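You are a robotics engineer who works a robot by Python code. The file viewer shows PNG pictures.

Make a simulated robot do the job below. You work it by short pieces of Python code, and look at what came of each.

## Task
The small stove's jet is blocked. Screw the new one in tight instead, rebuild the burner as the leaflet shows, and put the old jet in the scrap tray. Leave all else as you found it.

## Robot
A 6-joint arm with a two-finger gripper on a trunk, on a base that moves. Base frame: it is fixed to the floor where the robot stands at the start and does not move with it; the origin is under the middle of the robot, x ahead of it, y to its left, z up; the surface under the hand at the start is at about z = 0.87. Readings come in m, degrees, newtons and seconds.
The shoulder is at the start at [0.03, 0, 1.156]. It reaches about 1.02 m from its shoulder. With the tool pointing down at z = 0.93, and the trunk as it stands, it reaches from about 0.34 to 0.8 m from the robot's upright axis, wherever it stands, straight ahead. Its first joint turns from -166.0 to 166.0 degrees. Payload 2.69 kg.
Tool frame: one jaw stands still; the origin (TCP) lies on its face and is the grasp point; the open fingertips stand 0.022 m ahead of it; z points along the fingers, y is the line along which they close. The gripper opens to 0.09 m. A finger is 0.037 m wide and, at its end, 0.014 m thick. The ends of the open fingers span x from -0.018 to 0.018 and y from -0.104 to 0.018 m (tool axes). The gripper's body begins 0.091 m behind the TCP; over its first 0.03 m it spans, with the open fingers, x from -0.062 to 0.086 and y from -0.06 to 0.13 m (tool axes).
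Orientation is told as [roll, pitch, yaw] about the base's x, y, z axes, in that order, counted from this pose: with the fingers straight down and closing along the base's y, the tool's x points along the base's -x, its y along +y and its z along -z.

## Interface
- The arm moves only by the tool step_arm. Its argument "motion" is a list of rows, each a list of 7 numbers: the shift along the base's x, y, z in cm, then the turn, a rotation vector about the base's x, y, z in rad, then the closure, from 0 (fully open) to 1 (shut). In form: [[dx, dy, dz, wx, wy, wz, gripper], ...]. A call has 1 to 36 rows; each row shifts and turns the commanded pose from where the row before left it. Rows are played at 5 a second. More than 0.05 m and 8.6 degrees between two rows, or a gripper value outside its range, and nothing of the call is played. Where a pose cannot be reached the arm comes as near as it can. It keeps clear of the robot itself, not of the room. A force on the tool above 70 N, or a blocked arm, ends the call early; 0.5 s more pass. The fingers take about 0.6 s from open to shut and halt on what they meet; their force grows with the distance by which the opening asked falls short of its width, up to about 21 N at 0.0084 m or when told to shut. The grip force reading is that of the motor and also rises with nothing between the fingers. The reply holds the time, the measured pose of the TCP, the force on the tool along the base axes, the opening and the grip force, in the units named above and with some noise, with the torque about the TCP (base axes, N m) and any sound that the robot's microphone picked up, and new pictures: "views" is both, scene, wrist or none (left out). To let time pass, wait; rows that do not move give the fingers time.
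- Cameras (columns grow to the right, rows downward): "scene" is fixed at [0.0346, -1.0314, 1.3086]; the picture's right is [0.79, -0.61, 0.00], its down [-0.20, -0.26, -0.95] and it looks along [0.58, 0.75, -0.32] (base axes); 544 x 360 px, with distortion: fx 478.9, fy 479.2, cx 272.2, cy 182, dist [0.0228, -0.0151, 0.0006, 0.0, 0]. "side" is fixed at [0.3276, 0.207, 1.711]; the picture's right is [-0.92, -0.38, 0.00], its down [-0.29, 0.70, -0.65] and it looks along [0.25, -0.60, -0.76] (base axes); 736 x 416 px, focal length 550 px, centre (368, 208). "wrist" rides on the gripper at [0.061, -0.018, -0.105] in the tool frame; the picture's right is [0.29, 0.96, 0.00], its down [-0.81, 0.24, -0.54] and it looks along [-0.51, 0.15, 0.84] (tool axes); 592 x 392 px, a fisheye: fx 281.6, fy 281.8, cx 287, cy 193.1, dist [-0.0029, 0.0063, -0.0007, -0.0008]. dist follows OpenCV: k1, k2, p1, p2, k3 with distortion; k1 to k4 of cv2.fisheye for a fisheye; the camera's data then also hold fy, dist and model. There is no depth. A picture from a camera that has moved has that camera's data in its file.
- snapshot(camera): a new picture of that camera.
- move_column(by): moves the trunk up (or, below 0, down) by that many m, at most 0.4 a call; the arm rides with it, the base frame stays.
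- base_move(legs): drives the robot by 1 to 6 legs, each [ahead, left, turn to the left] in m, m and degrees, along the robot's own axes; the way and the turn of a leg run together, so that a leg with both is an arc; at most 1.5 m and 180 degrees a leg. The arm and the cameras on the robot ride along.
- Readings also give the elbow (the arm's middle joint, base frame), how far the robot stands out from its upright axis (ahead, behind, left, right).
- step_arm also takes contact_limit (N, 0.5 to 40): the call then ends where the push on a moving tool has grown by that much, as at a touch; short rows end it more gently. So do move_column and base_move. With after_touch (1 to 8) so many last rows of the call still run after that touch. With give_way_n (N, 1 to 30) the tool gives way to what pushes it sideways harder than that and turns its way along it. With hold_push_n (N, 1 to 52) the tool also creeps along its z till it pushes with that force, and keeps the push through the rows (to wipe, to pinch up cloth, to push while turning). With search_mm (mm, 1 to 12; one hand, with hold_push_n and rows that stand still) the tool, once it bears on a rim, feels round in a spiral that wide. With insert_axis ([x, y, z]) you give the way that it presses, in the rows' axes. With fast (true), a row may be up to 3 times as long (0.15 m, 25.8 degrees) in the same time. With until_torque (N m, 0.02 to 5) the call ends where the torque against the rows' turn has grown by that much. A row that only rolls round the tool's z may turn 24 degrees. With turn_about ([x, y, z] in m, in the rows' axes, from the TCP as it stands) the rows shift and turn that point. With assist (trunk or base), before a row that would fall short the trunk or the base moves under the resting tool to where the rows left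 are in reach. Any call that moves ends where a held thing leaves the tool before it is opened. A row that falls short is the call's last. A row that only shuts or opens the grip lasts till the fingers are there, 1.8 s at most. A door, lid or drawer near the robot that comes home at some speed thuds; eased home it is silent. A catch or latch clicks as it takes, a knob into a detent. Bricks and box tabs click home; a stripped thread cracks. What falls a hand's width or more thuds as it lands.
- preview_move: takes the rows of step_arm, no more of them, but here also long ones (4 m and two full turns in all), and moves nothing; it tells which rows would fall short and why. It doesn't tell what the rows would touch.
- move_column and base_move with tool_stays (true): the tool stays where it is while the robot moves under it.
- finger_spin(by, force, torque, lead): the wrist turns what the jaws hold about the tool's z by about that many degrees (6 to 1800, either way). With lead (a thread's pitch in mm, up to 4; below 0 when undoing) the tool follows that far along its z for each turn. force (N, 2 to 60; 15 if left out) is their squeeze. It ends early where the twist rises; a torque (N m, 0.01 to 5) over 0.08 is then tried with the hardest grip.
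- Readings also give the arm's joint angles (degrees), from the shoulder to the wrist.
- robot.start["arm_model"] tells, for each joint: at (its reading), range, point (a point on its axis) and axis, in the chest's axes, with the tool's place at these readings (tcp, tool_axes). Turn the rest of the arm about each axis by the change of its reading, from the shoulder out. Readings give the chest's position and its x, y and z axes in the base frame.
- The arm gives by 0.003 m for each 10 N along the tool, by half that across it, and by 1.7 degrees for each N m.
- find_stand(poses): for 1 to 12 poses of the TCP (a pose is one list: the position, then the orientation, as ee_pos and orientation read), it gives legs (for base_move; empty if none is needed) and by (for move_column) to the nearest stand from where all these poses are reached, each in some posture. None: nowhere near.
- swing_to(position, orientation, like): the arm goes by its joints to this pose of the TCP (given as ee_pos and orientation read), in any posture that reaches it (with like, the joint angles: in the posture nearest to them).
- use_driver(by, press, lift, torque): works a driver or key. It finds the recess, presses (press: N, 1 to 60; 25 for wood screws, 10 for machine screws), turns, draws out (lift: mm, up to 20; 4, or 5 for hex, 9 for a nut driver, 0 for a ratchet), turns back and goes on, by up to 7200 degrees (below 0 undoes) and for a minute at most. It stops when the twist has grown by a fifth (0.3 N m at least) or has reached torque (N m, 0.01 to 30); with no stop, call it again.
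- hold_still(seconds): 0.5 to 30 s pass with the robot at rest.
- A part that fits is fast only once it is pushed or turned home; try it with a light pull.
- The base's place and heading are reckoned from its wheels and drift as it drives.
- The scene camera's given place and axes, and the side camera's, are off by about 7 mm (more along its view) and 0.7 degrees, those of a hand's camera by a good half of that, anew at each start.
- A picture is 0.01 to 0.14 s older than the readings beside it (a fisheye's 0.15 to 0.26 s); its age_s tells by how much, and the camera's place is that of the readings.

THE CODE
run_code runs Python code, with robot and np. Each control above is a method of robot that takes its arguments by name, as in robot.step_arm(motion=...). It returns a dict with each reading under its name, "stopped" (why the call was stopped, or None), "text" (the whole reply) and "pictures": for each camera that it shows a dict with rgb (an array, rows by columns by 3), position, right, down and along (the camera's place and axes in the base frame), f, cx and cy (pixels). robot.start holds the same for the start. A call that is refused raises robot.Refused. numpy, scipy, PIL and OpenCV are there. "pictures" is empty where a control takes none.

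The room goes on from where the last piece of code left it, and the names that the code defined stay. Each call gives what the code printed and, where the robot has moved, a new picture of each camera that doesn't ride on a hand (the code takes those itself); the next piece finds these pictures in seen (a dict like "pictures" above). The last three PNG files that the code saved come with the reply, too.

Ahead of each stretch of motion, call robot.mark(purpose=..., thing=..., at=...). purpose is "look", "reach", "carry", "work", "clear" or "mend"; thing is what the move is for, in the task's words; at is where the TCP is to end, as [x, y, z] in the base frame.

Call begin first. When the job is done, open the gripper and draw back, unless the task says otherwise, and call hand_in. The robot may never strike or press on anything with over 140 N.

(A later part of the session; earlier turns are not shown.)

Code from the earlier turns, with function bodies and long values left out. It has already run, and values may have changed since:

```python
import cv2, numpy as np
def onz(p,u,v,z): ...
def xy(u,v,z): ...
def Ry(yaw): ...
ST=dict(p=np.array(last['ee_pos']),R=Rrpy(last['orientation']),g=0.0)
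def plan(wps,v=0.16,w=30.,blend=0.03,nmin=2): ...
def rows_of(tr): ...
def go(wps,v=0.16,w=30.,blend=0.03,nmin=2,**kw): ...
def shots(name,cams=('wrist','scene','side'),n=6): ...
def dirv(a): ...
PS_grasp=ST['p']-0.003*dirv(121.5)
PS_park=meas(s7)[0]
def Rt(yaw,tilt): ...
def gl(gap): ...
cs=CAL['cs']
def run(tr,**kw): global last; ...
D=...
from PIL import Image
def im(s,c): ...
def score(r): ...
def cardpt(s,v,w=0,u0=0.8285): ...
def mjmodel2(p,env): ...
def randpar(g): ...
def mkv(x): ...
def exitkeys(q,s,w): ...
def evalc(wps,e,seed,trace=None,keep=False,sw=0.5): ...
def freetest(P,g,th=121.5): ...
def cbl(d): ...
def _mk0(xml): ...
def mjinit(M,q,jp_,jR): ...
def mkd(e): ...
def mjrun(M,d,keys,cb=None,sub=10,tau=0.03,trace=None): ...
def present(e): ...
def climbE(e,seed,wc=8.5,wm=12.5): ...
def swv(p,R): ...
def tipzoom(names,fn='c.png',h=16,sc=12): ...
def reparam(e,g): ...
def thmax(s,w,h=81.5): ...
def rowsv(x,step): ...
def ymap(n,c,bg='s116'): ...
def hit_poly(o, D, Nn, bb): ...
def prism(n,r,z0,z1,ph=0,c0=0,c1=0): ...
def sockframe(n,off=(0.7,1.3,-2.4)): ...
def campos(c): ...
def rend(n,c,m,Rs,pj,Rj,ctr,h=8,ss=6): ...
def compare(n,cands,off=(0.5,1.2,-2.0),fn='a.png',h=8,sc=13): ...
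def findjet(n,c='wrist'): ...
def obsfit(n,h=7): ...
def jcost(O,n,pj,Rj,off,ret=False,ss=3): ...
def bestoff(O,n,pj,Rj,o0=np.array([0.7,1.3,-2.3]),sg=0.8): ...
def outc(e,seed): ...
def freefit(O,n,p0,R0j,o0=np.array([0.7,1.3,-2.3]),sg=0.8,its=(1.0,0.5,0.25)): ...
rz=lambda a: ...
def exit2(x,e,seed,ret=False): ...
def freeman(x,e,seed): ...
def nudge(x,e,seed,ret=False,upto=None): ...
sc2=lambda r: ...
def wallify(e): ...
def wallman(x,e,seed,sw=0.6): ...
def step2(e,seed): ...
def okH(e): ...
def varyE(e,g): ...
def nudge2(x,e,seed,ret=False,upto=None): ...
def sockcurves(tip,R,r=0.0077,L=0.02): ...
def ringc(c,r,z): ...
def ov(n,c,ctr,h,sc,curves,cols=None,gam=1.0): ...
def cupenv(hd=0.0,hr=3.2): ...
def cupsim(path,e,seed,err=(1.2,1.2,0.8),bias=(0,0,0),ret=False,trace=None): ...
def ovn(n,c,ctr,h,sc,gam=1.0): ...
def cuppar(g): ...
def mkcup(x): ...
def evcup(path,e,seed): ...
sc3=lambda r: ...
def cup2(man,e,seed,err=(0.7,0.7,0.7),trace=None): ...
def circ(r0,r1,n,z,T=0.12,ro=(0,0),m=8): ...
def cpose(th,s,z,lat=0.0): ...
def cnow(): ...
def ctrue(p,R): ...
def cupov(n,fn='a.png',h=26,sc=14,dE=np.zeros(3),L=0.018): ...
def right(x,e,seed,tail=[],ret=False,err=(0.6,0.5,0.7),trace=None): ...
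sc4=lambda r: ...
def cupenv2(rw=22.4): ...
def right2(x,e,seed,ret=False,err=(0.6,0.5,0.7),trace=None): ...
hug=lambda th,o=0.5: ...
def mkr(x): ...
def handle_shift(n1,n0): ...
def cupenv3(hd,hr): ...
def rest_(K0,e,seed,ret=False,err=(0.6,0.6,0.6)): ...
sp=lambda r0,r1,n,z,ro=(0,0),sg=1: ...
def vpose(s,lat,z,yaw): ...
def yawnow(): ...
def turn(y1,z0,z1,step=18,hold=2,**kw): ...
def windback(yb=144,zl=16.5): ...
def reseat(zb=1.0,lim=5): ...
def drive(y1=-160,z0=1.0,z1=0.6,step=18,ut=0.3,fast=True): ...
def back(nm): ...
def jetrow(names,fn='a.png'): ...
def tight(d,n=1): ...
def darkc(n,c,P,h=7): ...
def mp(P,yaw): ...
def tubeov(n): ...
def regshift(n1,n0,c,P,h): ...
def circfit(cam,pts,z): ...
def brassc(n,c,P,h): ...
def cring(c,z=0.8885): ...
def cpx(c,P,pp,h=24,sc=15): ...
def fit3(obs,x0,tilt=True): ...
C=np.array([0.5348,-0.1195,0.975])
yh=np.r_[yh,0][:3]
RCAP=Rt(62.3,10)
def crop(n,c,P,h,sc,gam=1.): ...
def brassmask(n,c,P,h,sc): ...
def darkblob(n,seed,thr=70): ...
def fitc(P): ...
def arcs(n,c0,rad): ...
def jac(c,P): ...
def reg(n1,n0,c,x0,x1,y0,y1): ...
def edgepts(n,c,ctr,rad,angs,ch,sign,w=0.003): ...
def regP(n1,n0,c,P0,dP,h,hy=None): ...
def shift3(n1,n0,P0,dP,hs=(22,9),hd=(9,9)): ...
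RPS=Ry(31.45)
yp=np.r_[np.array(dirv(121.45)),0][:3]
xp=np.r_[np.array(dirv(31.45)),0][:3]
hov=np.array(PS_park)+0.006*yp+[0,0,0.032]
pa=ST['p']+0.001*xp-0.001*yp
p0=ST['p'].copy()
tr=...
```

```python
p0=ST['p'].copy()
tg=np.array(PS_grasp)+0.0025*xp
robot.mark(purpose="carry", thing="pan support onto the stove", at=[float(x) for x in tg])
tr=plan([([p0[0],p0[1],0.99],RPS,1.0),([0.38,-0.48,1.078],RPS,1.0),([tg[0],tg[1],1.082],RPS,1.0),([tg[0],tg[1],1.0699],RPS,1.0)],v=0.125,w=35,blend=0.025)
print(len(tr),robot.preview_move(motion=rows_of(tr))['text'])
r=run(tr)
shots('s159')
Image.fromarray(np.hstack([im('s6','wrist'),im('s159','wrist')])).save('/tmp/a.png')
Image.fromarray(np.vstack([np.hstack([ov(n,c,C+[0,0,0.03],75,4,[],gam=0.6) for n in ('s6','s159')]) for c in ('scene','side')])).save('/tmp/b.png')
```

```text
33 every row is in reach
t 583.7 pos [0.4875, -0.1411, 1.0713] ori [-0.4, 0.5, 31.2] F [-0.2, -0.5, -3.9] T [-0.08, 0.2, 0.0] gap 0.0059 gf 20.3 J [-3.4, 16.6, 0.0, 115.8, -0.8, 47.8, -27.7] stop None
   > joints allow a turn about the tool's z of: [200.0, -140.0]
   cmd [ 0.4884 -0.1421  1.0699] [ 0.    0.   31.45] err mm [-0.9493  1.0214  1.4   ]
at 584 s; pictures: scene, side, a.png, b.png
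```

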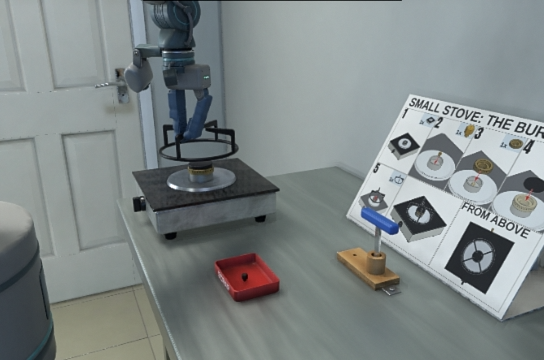

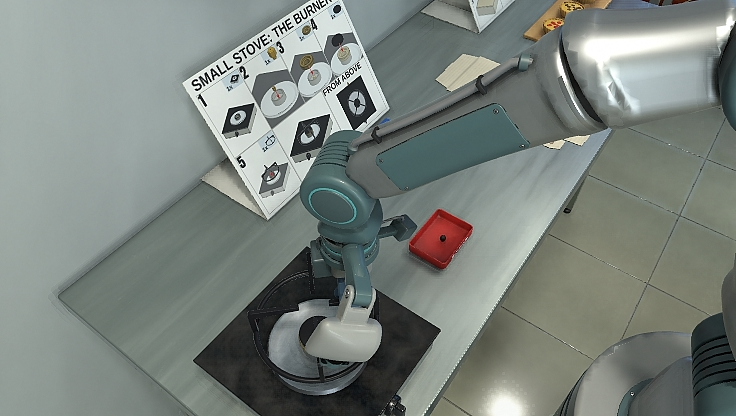

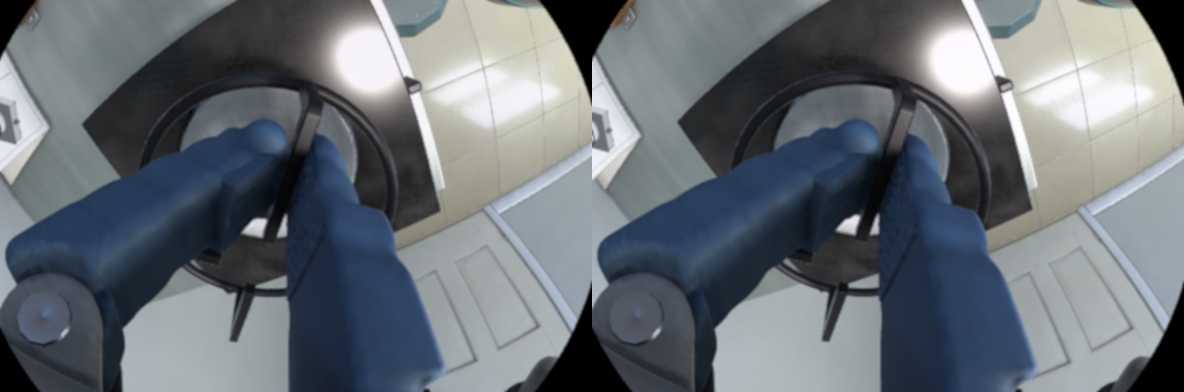

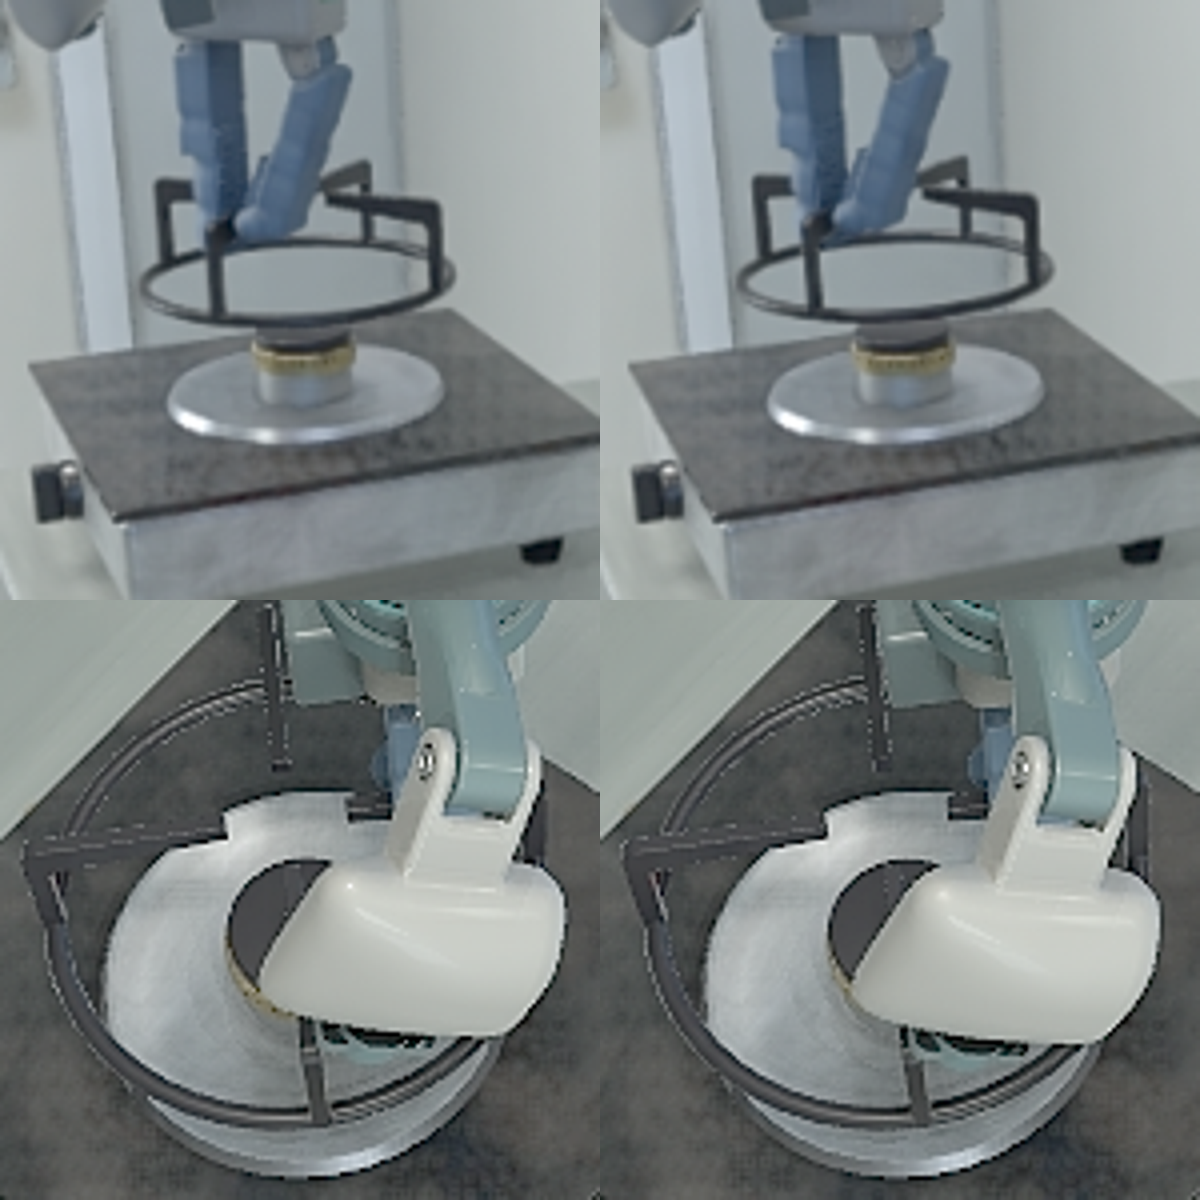

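```python
p0=ST['p'].copy()
r=go([([p0[0]+0.0003,p0[1]-0.0008,1.018],RPS,1.0)],v=0.05)
shots('s160')
Image.fromarray(np.hstack([im('s5','wrist'),im('s160','wrist')])).save('/tmp/a.png')
Image.fromarray(np.vstack([np.hstack([ov(n,c,C+[0,0,0.0],75,4,[],gam=0.6) for n in ('s5','s160')]) for c in ('scene','side')])).save('/tmp/b.png')
cen=np.array([0.5348,-0.1195,0])
for ang,nm in ((31.45,'far'),(-58.55,'right'),(121.45,'left')):
    P0=cen+0.08*np.r_[np.array(dirv(ang)),0][:3]+[0,0,0.995]
    try: print(nm,shift3('s160','s5',P0,np.array([0,0,0.013]),hs=(8,7),hd=(9,9)))
    except Exception as e: print(nm,'fail')
```

```text
t 585.8 pos [0.487, -0.1422, 1.017] ori [-0.4, 0.5, 31.2] F [-0.3, -0.6, -3.4] T [-0.09, 0.17, 0.0] gap 0.0053 gf 20.4 J [-3.3, 21.6, 0.0, 118.6, -1.0, 40.0, -27.5] stop None
   > joints allow a turn about the tool's z of: [200.0, -140.0]
   cmd [ 0.4887 -0.1429  1.018 ] [ 0.    0.   31.45] err mm [-1.7493  0.7214 -1.    ]
far (array([-2.13, -1.39, 12.49]), array([-0.54,  0.32, -0.23, -0.29]), 0.976, 0.905)
right (array([ 1.43,  2.8 , 12.03]), array([ 0.28, -0.17,  0.14,  0.18]), 0.809, 0.93)
left (array([-0.26,  0.82, 11.35]), array([-0.33,  0.15, -0.15, -0.15]), 0.989, 0.964)
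at 586 s; pictures: scene, side, a.png, b.png
```

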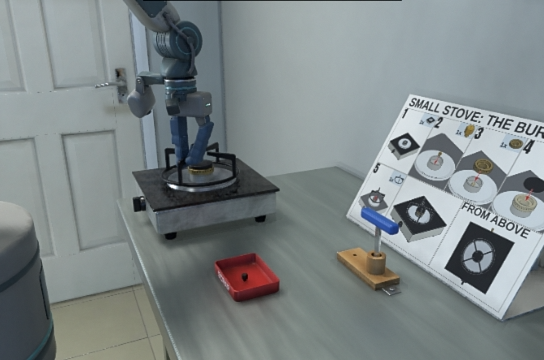

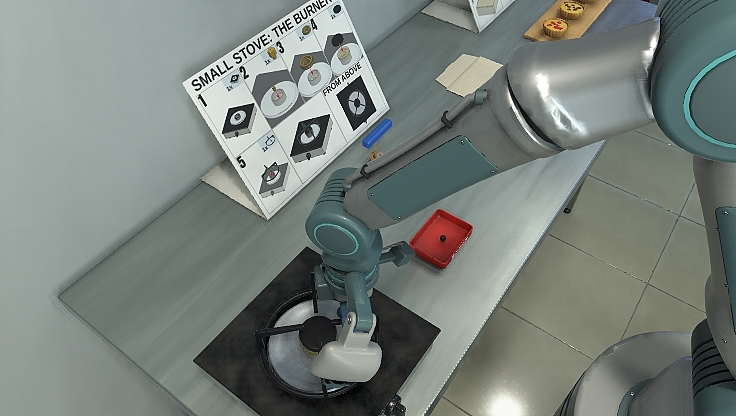

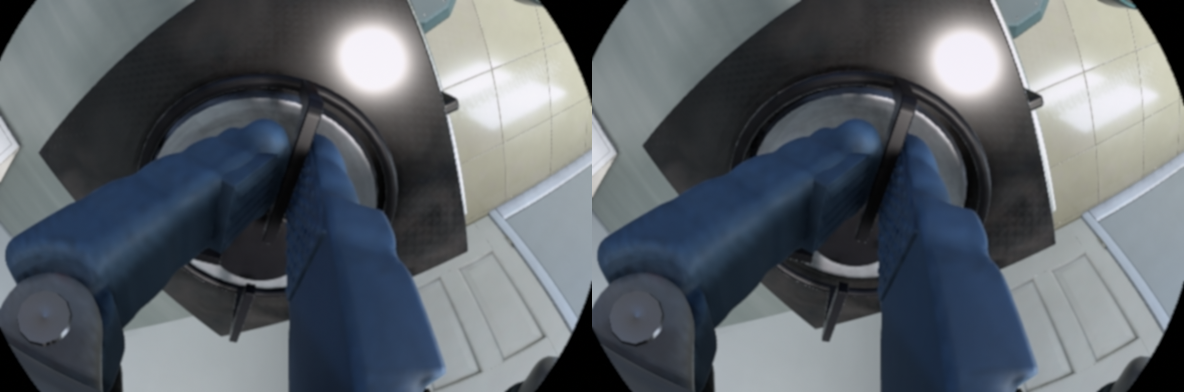

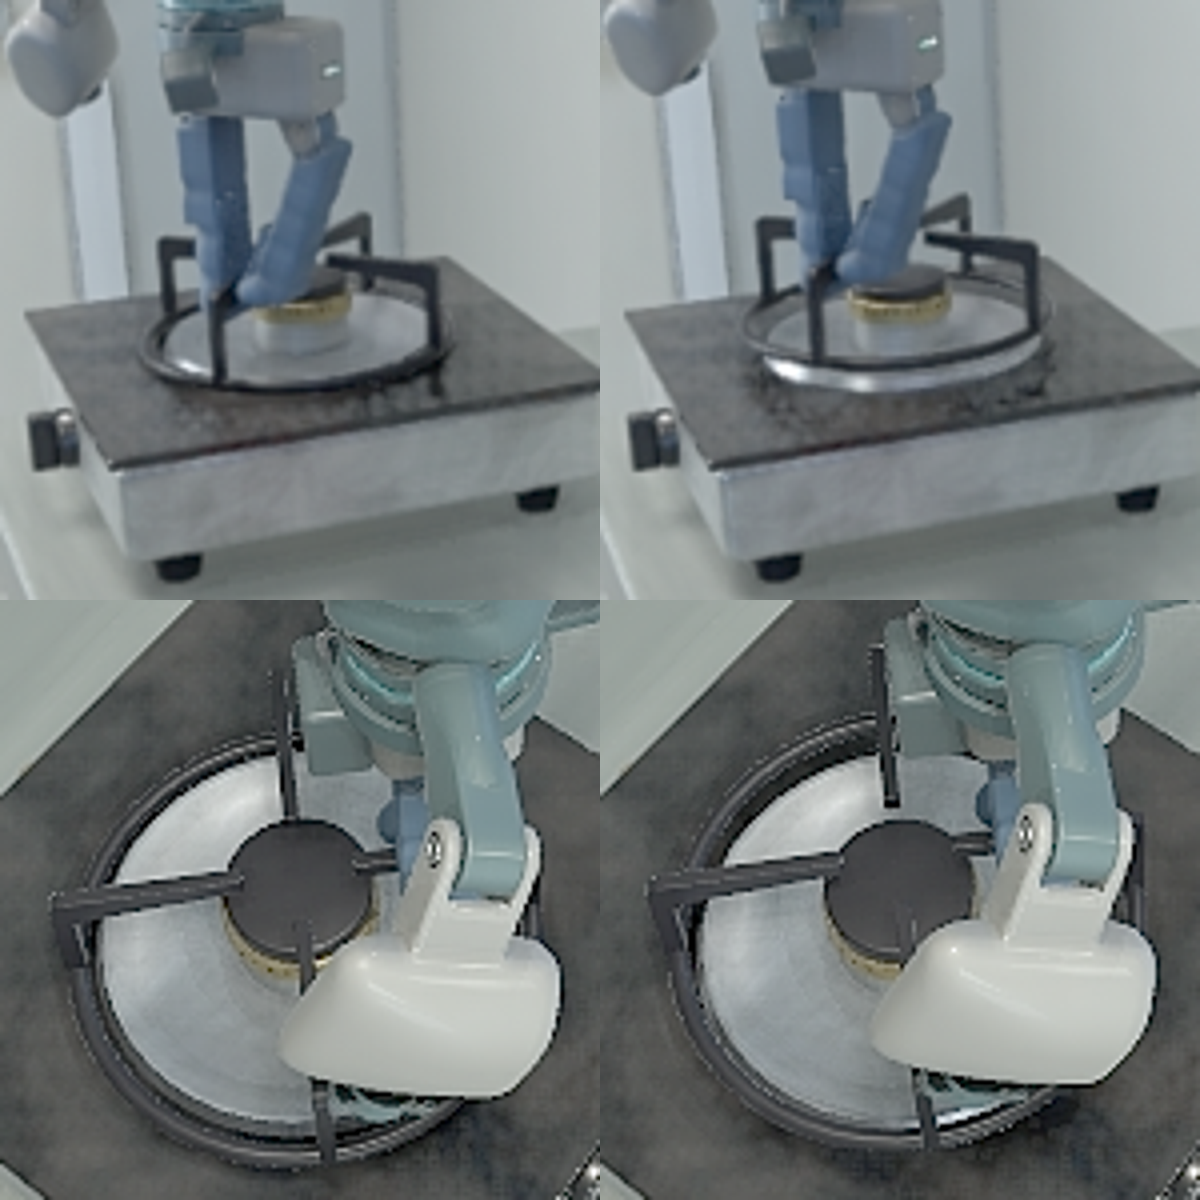

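```python
p0=ST['p'].copy()
tr=[(np.array([p0[0]+0.0005,p0[1]+0.0002,z]),RPS,1.0) for z in (1.016,1.013,1.0105,1.0085,1.007,1.0058,1.0047,1.0037)]
r=run(tr,contact_limit=6)
shots('s161')
Image.fromarray(np.hstack([im('s5','wrist'),im('s161','wrist')])).save('/tmp/a.png')
Image.fromarray(np.vstack([np.hstack([ov(n,c,C+[0,0,0.0],75,4,[],gam=0.6) for n in ('s5','s161')]) for c in ('scene','side')])).save('/tmp/b.png')
for ang,nm in ((31.45,'far'),(-58.55,'right'),(121.45,'left')):
    P0=cen+0.08*np.r_[np.array(dirv(ang)),0][:3]+[0,0,0.995]
    try: print(nm,shift3('s161','s5',P0,np.array([0,0,0.0]),hs=(8,7),hd=(9,9)))
    except Exception as e: print(nm,'fail')
```

```text
t 587.7 pos [0.4878, -0.1413, 1.0045] ori [-0.3, 0.3, 31.3] F [-0.1, 0.2, -2.7] T [-0.01, 0.1, -0.01] gap 0.0058 gf 21.5 J [-3.2, 22.9, 0.0, 119.0, -0.7, 38.0, -27.8] stop None
   > joints allow a turn about the tool's z of: [200.0, -140.0]
   cmd [ 0.4892 -0.1427  1.0037] [ 0.    0.   31.45] err mm [-1.4493  1.4214  0.8   ]
far (array([ 0.43, -1.04,  0.32]), array([-0.13,  0.08, -0.05, -0.07]), 0.996, 0.964)
right (array([ 2.6 ,  1.66, -0.5 ]), array([ 0.27, -0.17,  0.14,  0.18]), 0.996, 0.94)
left (array([ 0.85,  0.84, -0.6 ]), array([-0.36,  0.16, -0.17, -0.16]), 0.993, 0.969)
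at 588 s; pictures: scene, side, a.png, b.png
```

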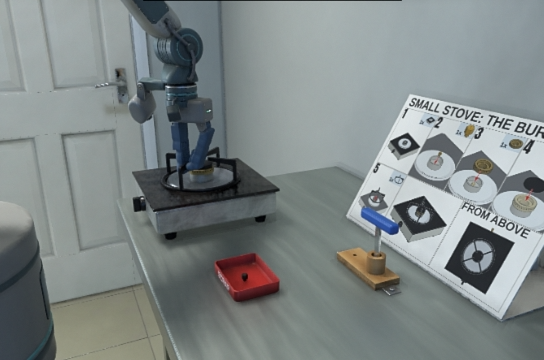

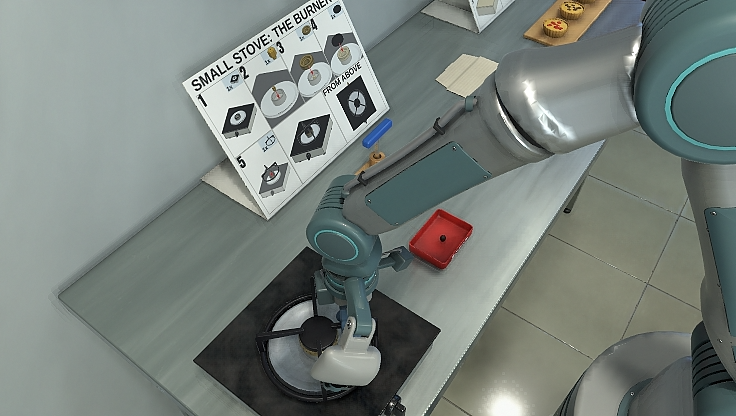

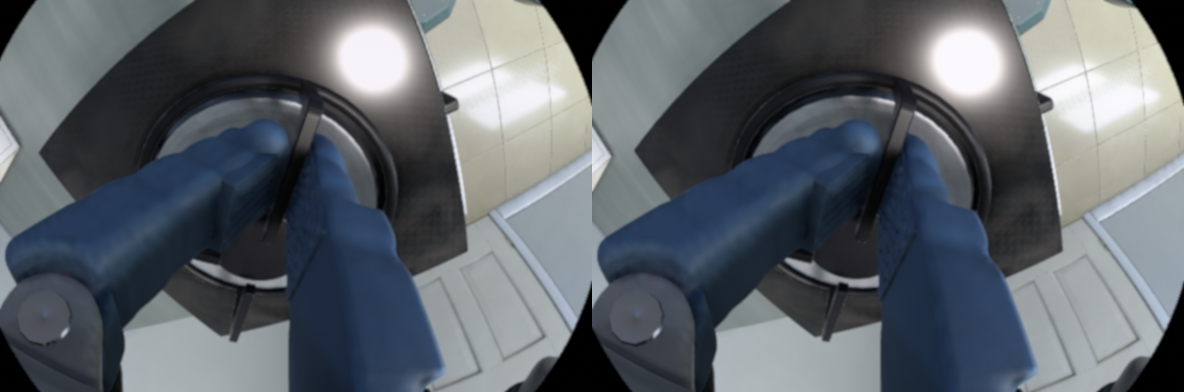

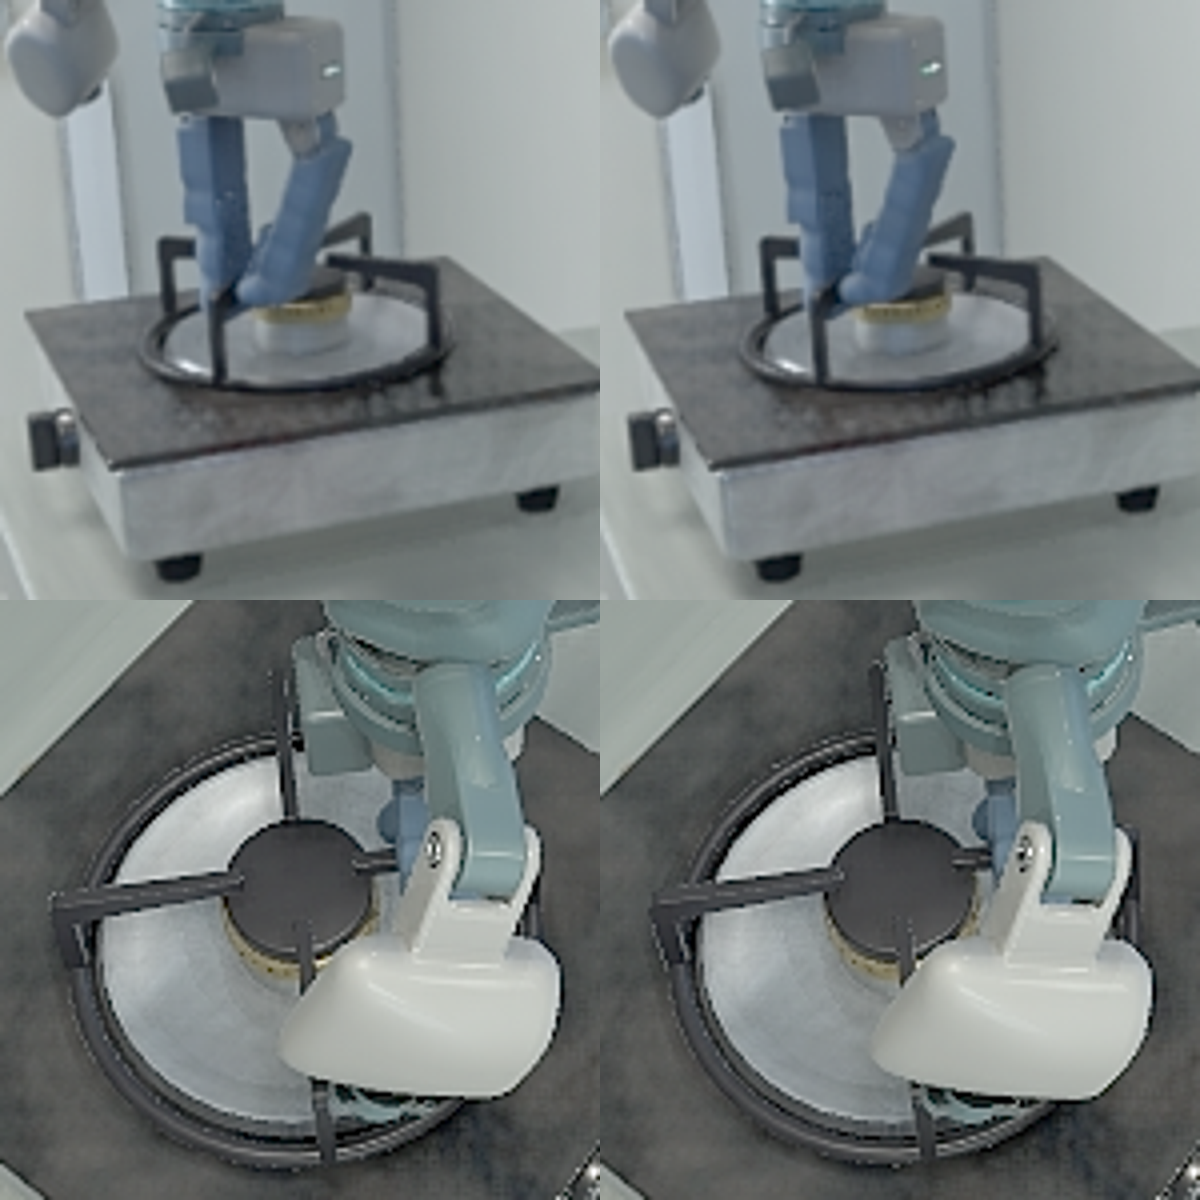

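```python
p0=ST['p'].copy(); p1=p0+[0,0,-0.0006]
robot.mark(purpose="clear", thing="pan support", at=[0.38,-0.33,1.19])
tr=[(p1,RPS,1.0),(p1,RPS,0.93),(p1+0.001*yp,RPS,0.87),(p1+0.003*yp,RPS,0.80),(p1+0.005*yp,RPS,0.72),(p1+0.005*yp,RPS,0.72)]
tr+=[(p1+0.005*yp+[0,0,dz],RPS,0.72) for dz in (0.003,0.010,0.022,0.038)]
ST0={k:(v.copy() if hasattr(v,'copy') else v) for k,v in ST.items()}
ST['p'],ST['R'],ST['g']=tr[-1][0].copy(),RPS,0.72
tr2=plan([(tr[-1][0]+[0,0,0.05],RPS,0.6),([0.38,-0.33,1.19],RPS,0.0)],v=0.18,blend=0.03)
ST.update(ST0)
tr=tr+tr2[1:]
print(len(tr),robot.preview_move(motion=rows_of(tr))['text'])
r=run(tr); print(r['text'])
shots('s162')
Image.fromarray(np.vstack([np.hstack([ov(n,c,C+[0,0,0.0],75,4,[],gam=0.6) for n in ('s1','s162')]) for c in ('scene','side')])).save('/tmp/a.png')
Image.fromarray(np.vstack([np.hstack([im('s1','side'),im('s162','side')]),np.hstack([np.pad(im(n,'scene'),((0,0),(0,192),(0,0))) for n in ('s1','s162')])])).save('/tmp/b.png')
Image.fromarray(im('s162','wrist')).resize((1184,784),Image.BICUBIC).save('/tmp/c.png')
```

```text
21 every row is in reach
t 592.9 pos [0.3788, -0.3294, 1.1901] ori [-0.1, 0.4, 31.6] F [0.0, 0.0, 0.1] T [-0.02, 0.0, 0.01] gap 0.0884 gf 0.0 J [24.8, -1.0, 0.0, 117.7, -0.5, 63.3, -56.4] stop None
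   > joints allow a turn about the tool's z of: [220.0, -110.0]
   cmd [ 0.38 -0.33  1.19] [ 0.    0.   31.45] err mm [-1.2  0.6  0.1]
t: 592.9
ee_pos: [0.3788, -0.3294, 1.1901]
orientation: [-0.1, 0.4, 31.6]
wrist_force: [0.0, 0.0, 0.1]
wrist_torque: [-0.02, 0.0, 0.01]
finger_gap: 0.0884
finger_force: 0.0
joint angles: [24.8, -1.0, 0.0, 117.7, -0.5, 63.3, -56.4]
elbow: [0.0599, -0.1779, 1.5635]
joints allow a turn about the tool's z of: [220.0, -110.0]
trunk travel left (down, up): [-0.225, 0.315]
robot x, y, heading: [-0.0012, -0.1664, -0.3]
stands out: [0.451, 0.27, 0.27, 0.27]
chest position: [0.0016, -0.1643, 1.1557]
chest axes: [[1.0, -0.0055, -0.0016], [0.0055, 1.0, 0.0006], [0.0016, -0.0006, 1.0]]
at 593 s; pictures: scene, side, a.png, b.png, c.png
```

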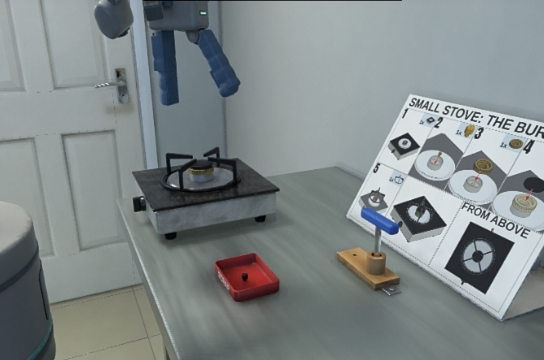

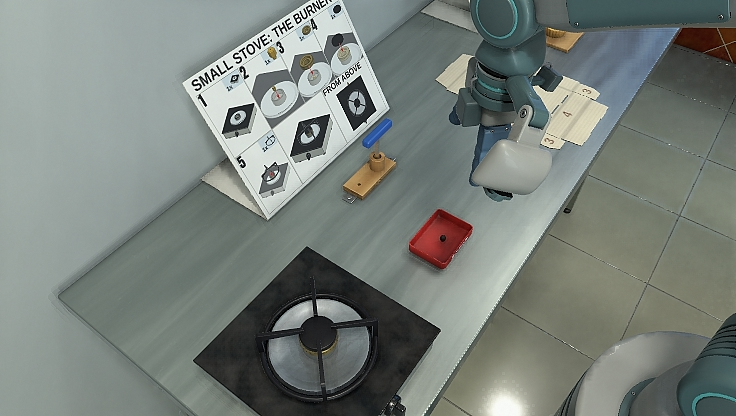

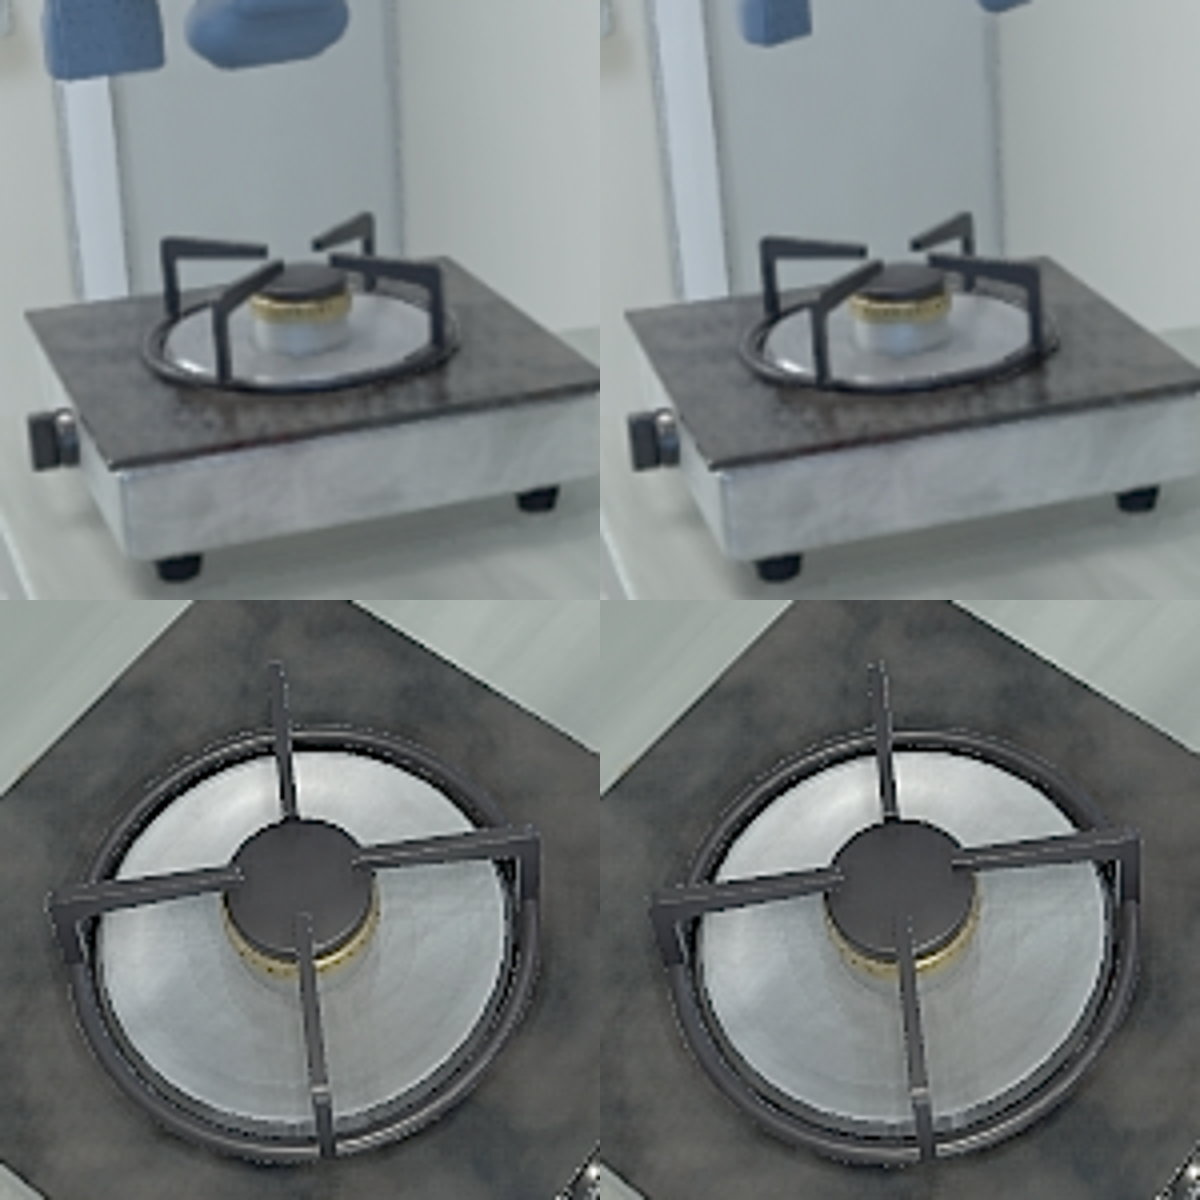

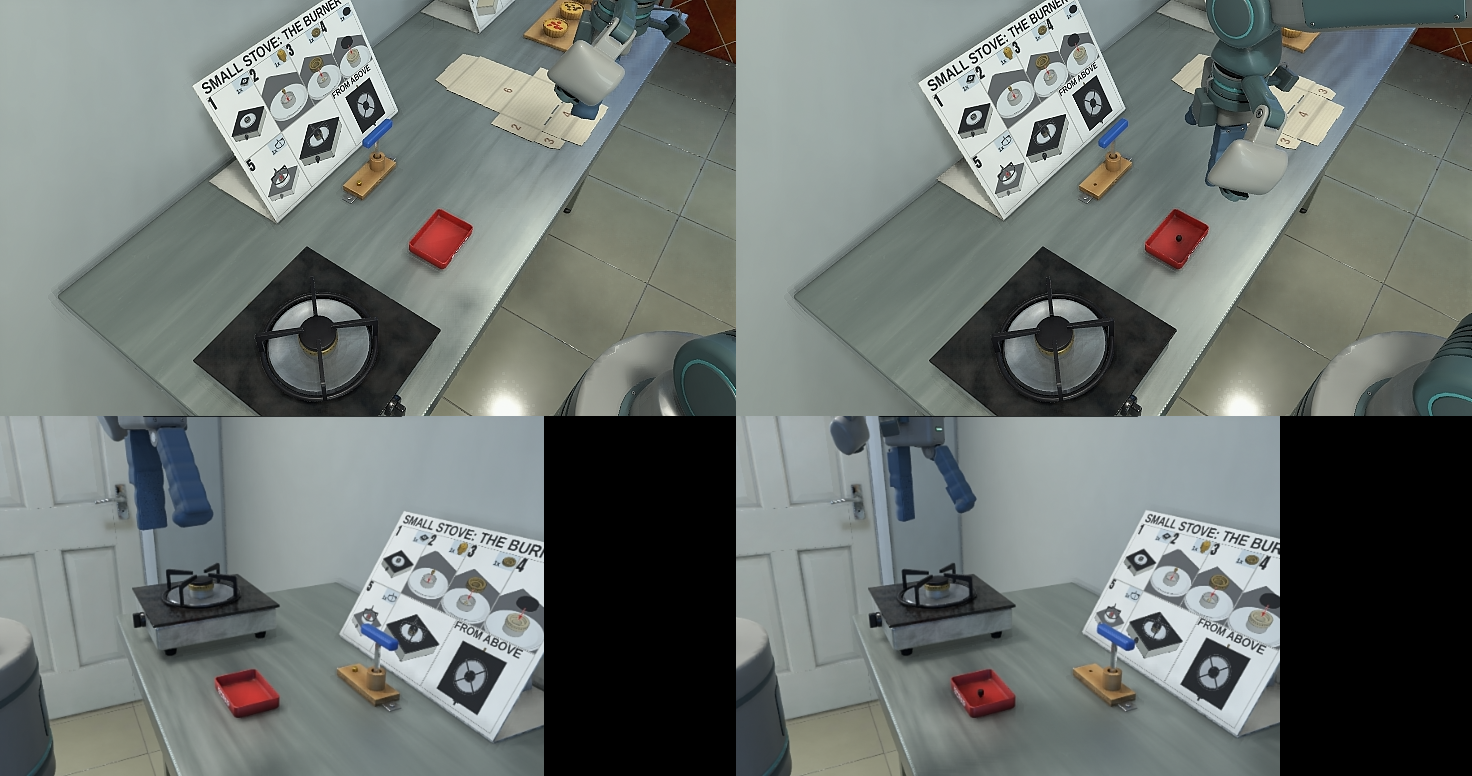

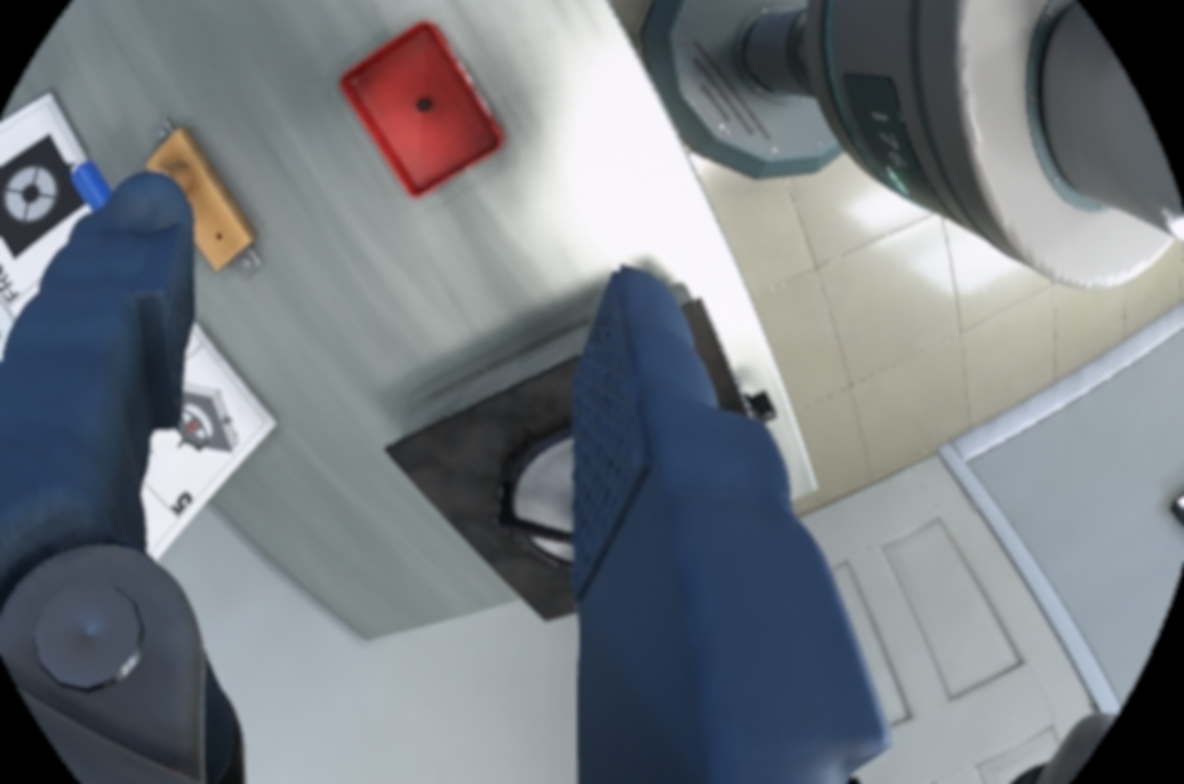

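```python
for nm,a,b in (('leaflet near corner',(277,222),(268,220)),('leaflet far corner',(398,113),(390,112))):
    A=np.ravel(onz(cs['side'],*a,0.873));B=np.ravel(onz(cs['side'],*b,0.873)); print(nm,np.round((B-A)*1000,1))
for nm,P,h in (('burner',C,50),('tray',np.r_[xy(0.525,-0.316),0.885][:3],30),('driver',np.array([0.618,-0.561,0.89]),14)):
    print(nm,[regshift('s162','s1',c,P,h) for c in ('scene','side')])
D=np.abs(im('s162','side').astype(int)-im('s1','side')).max(2)
Image.fromarray(np.clip(D*3,0,255).astype(np.uint8)).resize((1472,832)).save('/tmp/a.png')
```

```text
leaflet near corner [18.8  2.3  0. ]
leaflet far corner [18.7  3.8 -0. ]
Traceback (most recent call last):
  File "code388", line 3, in <module>
    for nm,P,h in (('burner',C,50),('tray',np.r_[xy(0.525,-0.316),0.885][:3],30),('driver',np.array([0.618,-0.561,0.89]),14)):
                                                 ~~^^^^^^^^^^^^^^
TypeError: xy() missing 1 required positional argument: 'z'
at 593 s; pictures: none, as the robot has not moved
```

```python
for nm,P,h in (('burner',C,50),('tray',np.array(xy(0.525,-0.316,0.885)),30),('driver',np.array([0.618,-0.561,0.89]),14)):
    print(nm,[regshift('s162','s1',c,P,h) for c in ('scene','side')])
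D=np.abs(im('s162','side').astype(int)-im('s1','side')).max(2)
Image.fromarray(np.clip(D*3,0,255).astype(np.uint8)).resize((1472,832)).save('/tmp/a.png')
```

```text
burner [(array([-0.22, -0.02], dtype=float32), 0.994), (array([0.12, 0.19], dtype=float32), 0.995)]
tray [(array([0.05, 0.28], dtype=float32), 0.877), (array([-0.01,  0.06], dtype=float32), 0.944)]
driver [(array([-0.1 ,  0.04], dtype=float32), 0.976), (array([-0.06, -0.04], dtype=float32), 0.978)]
at 593 s; pictures: a.png
```

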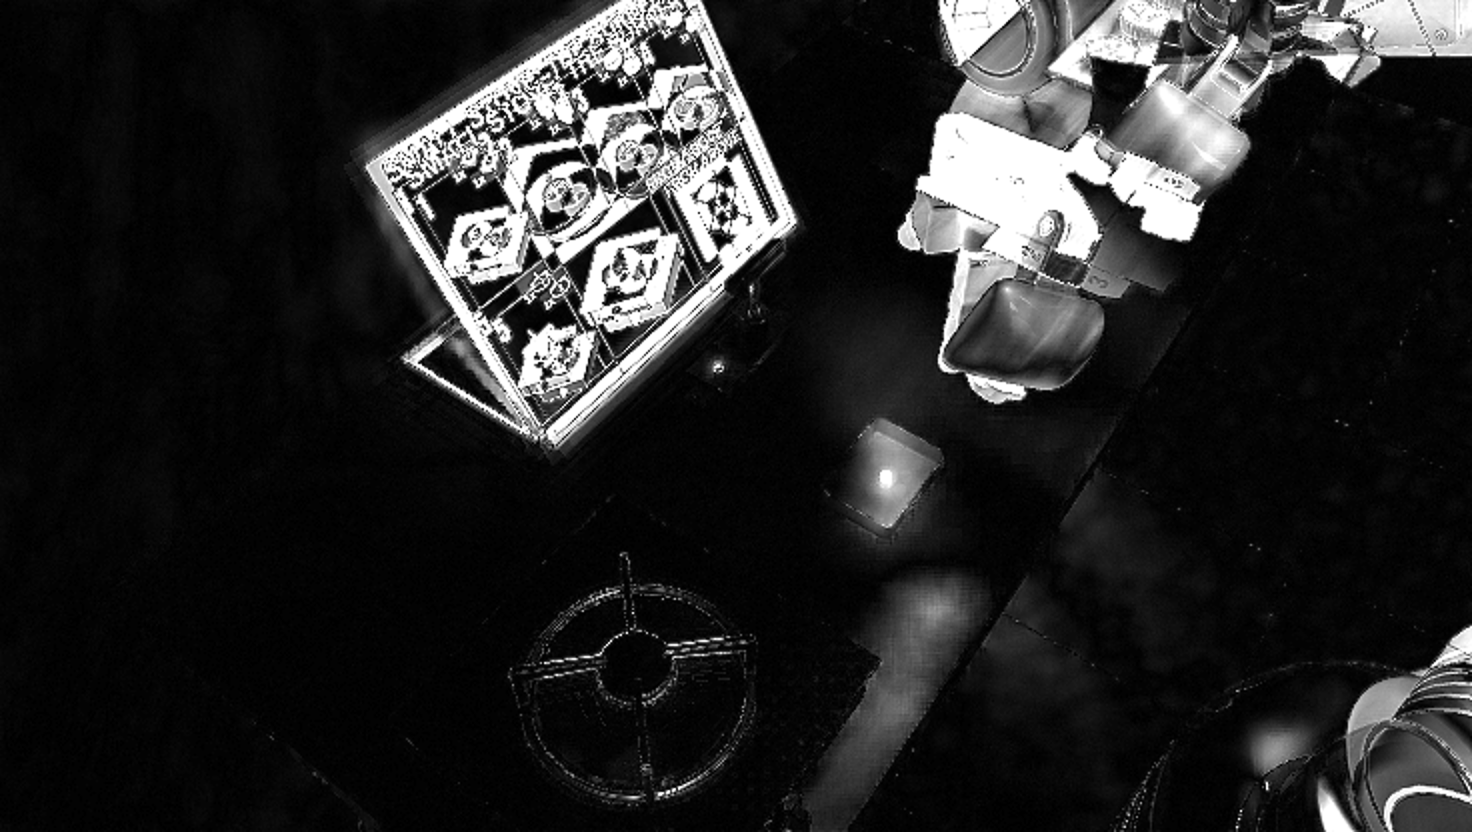

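Request:
hand_in()

```text
Handed in.
```

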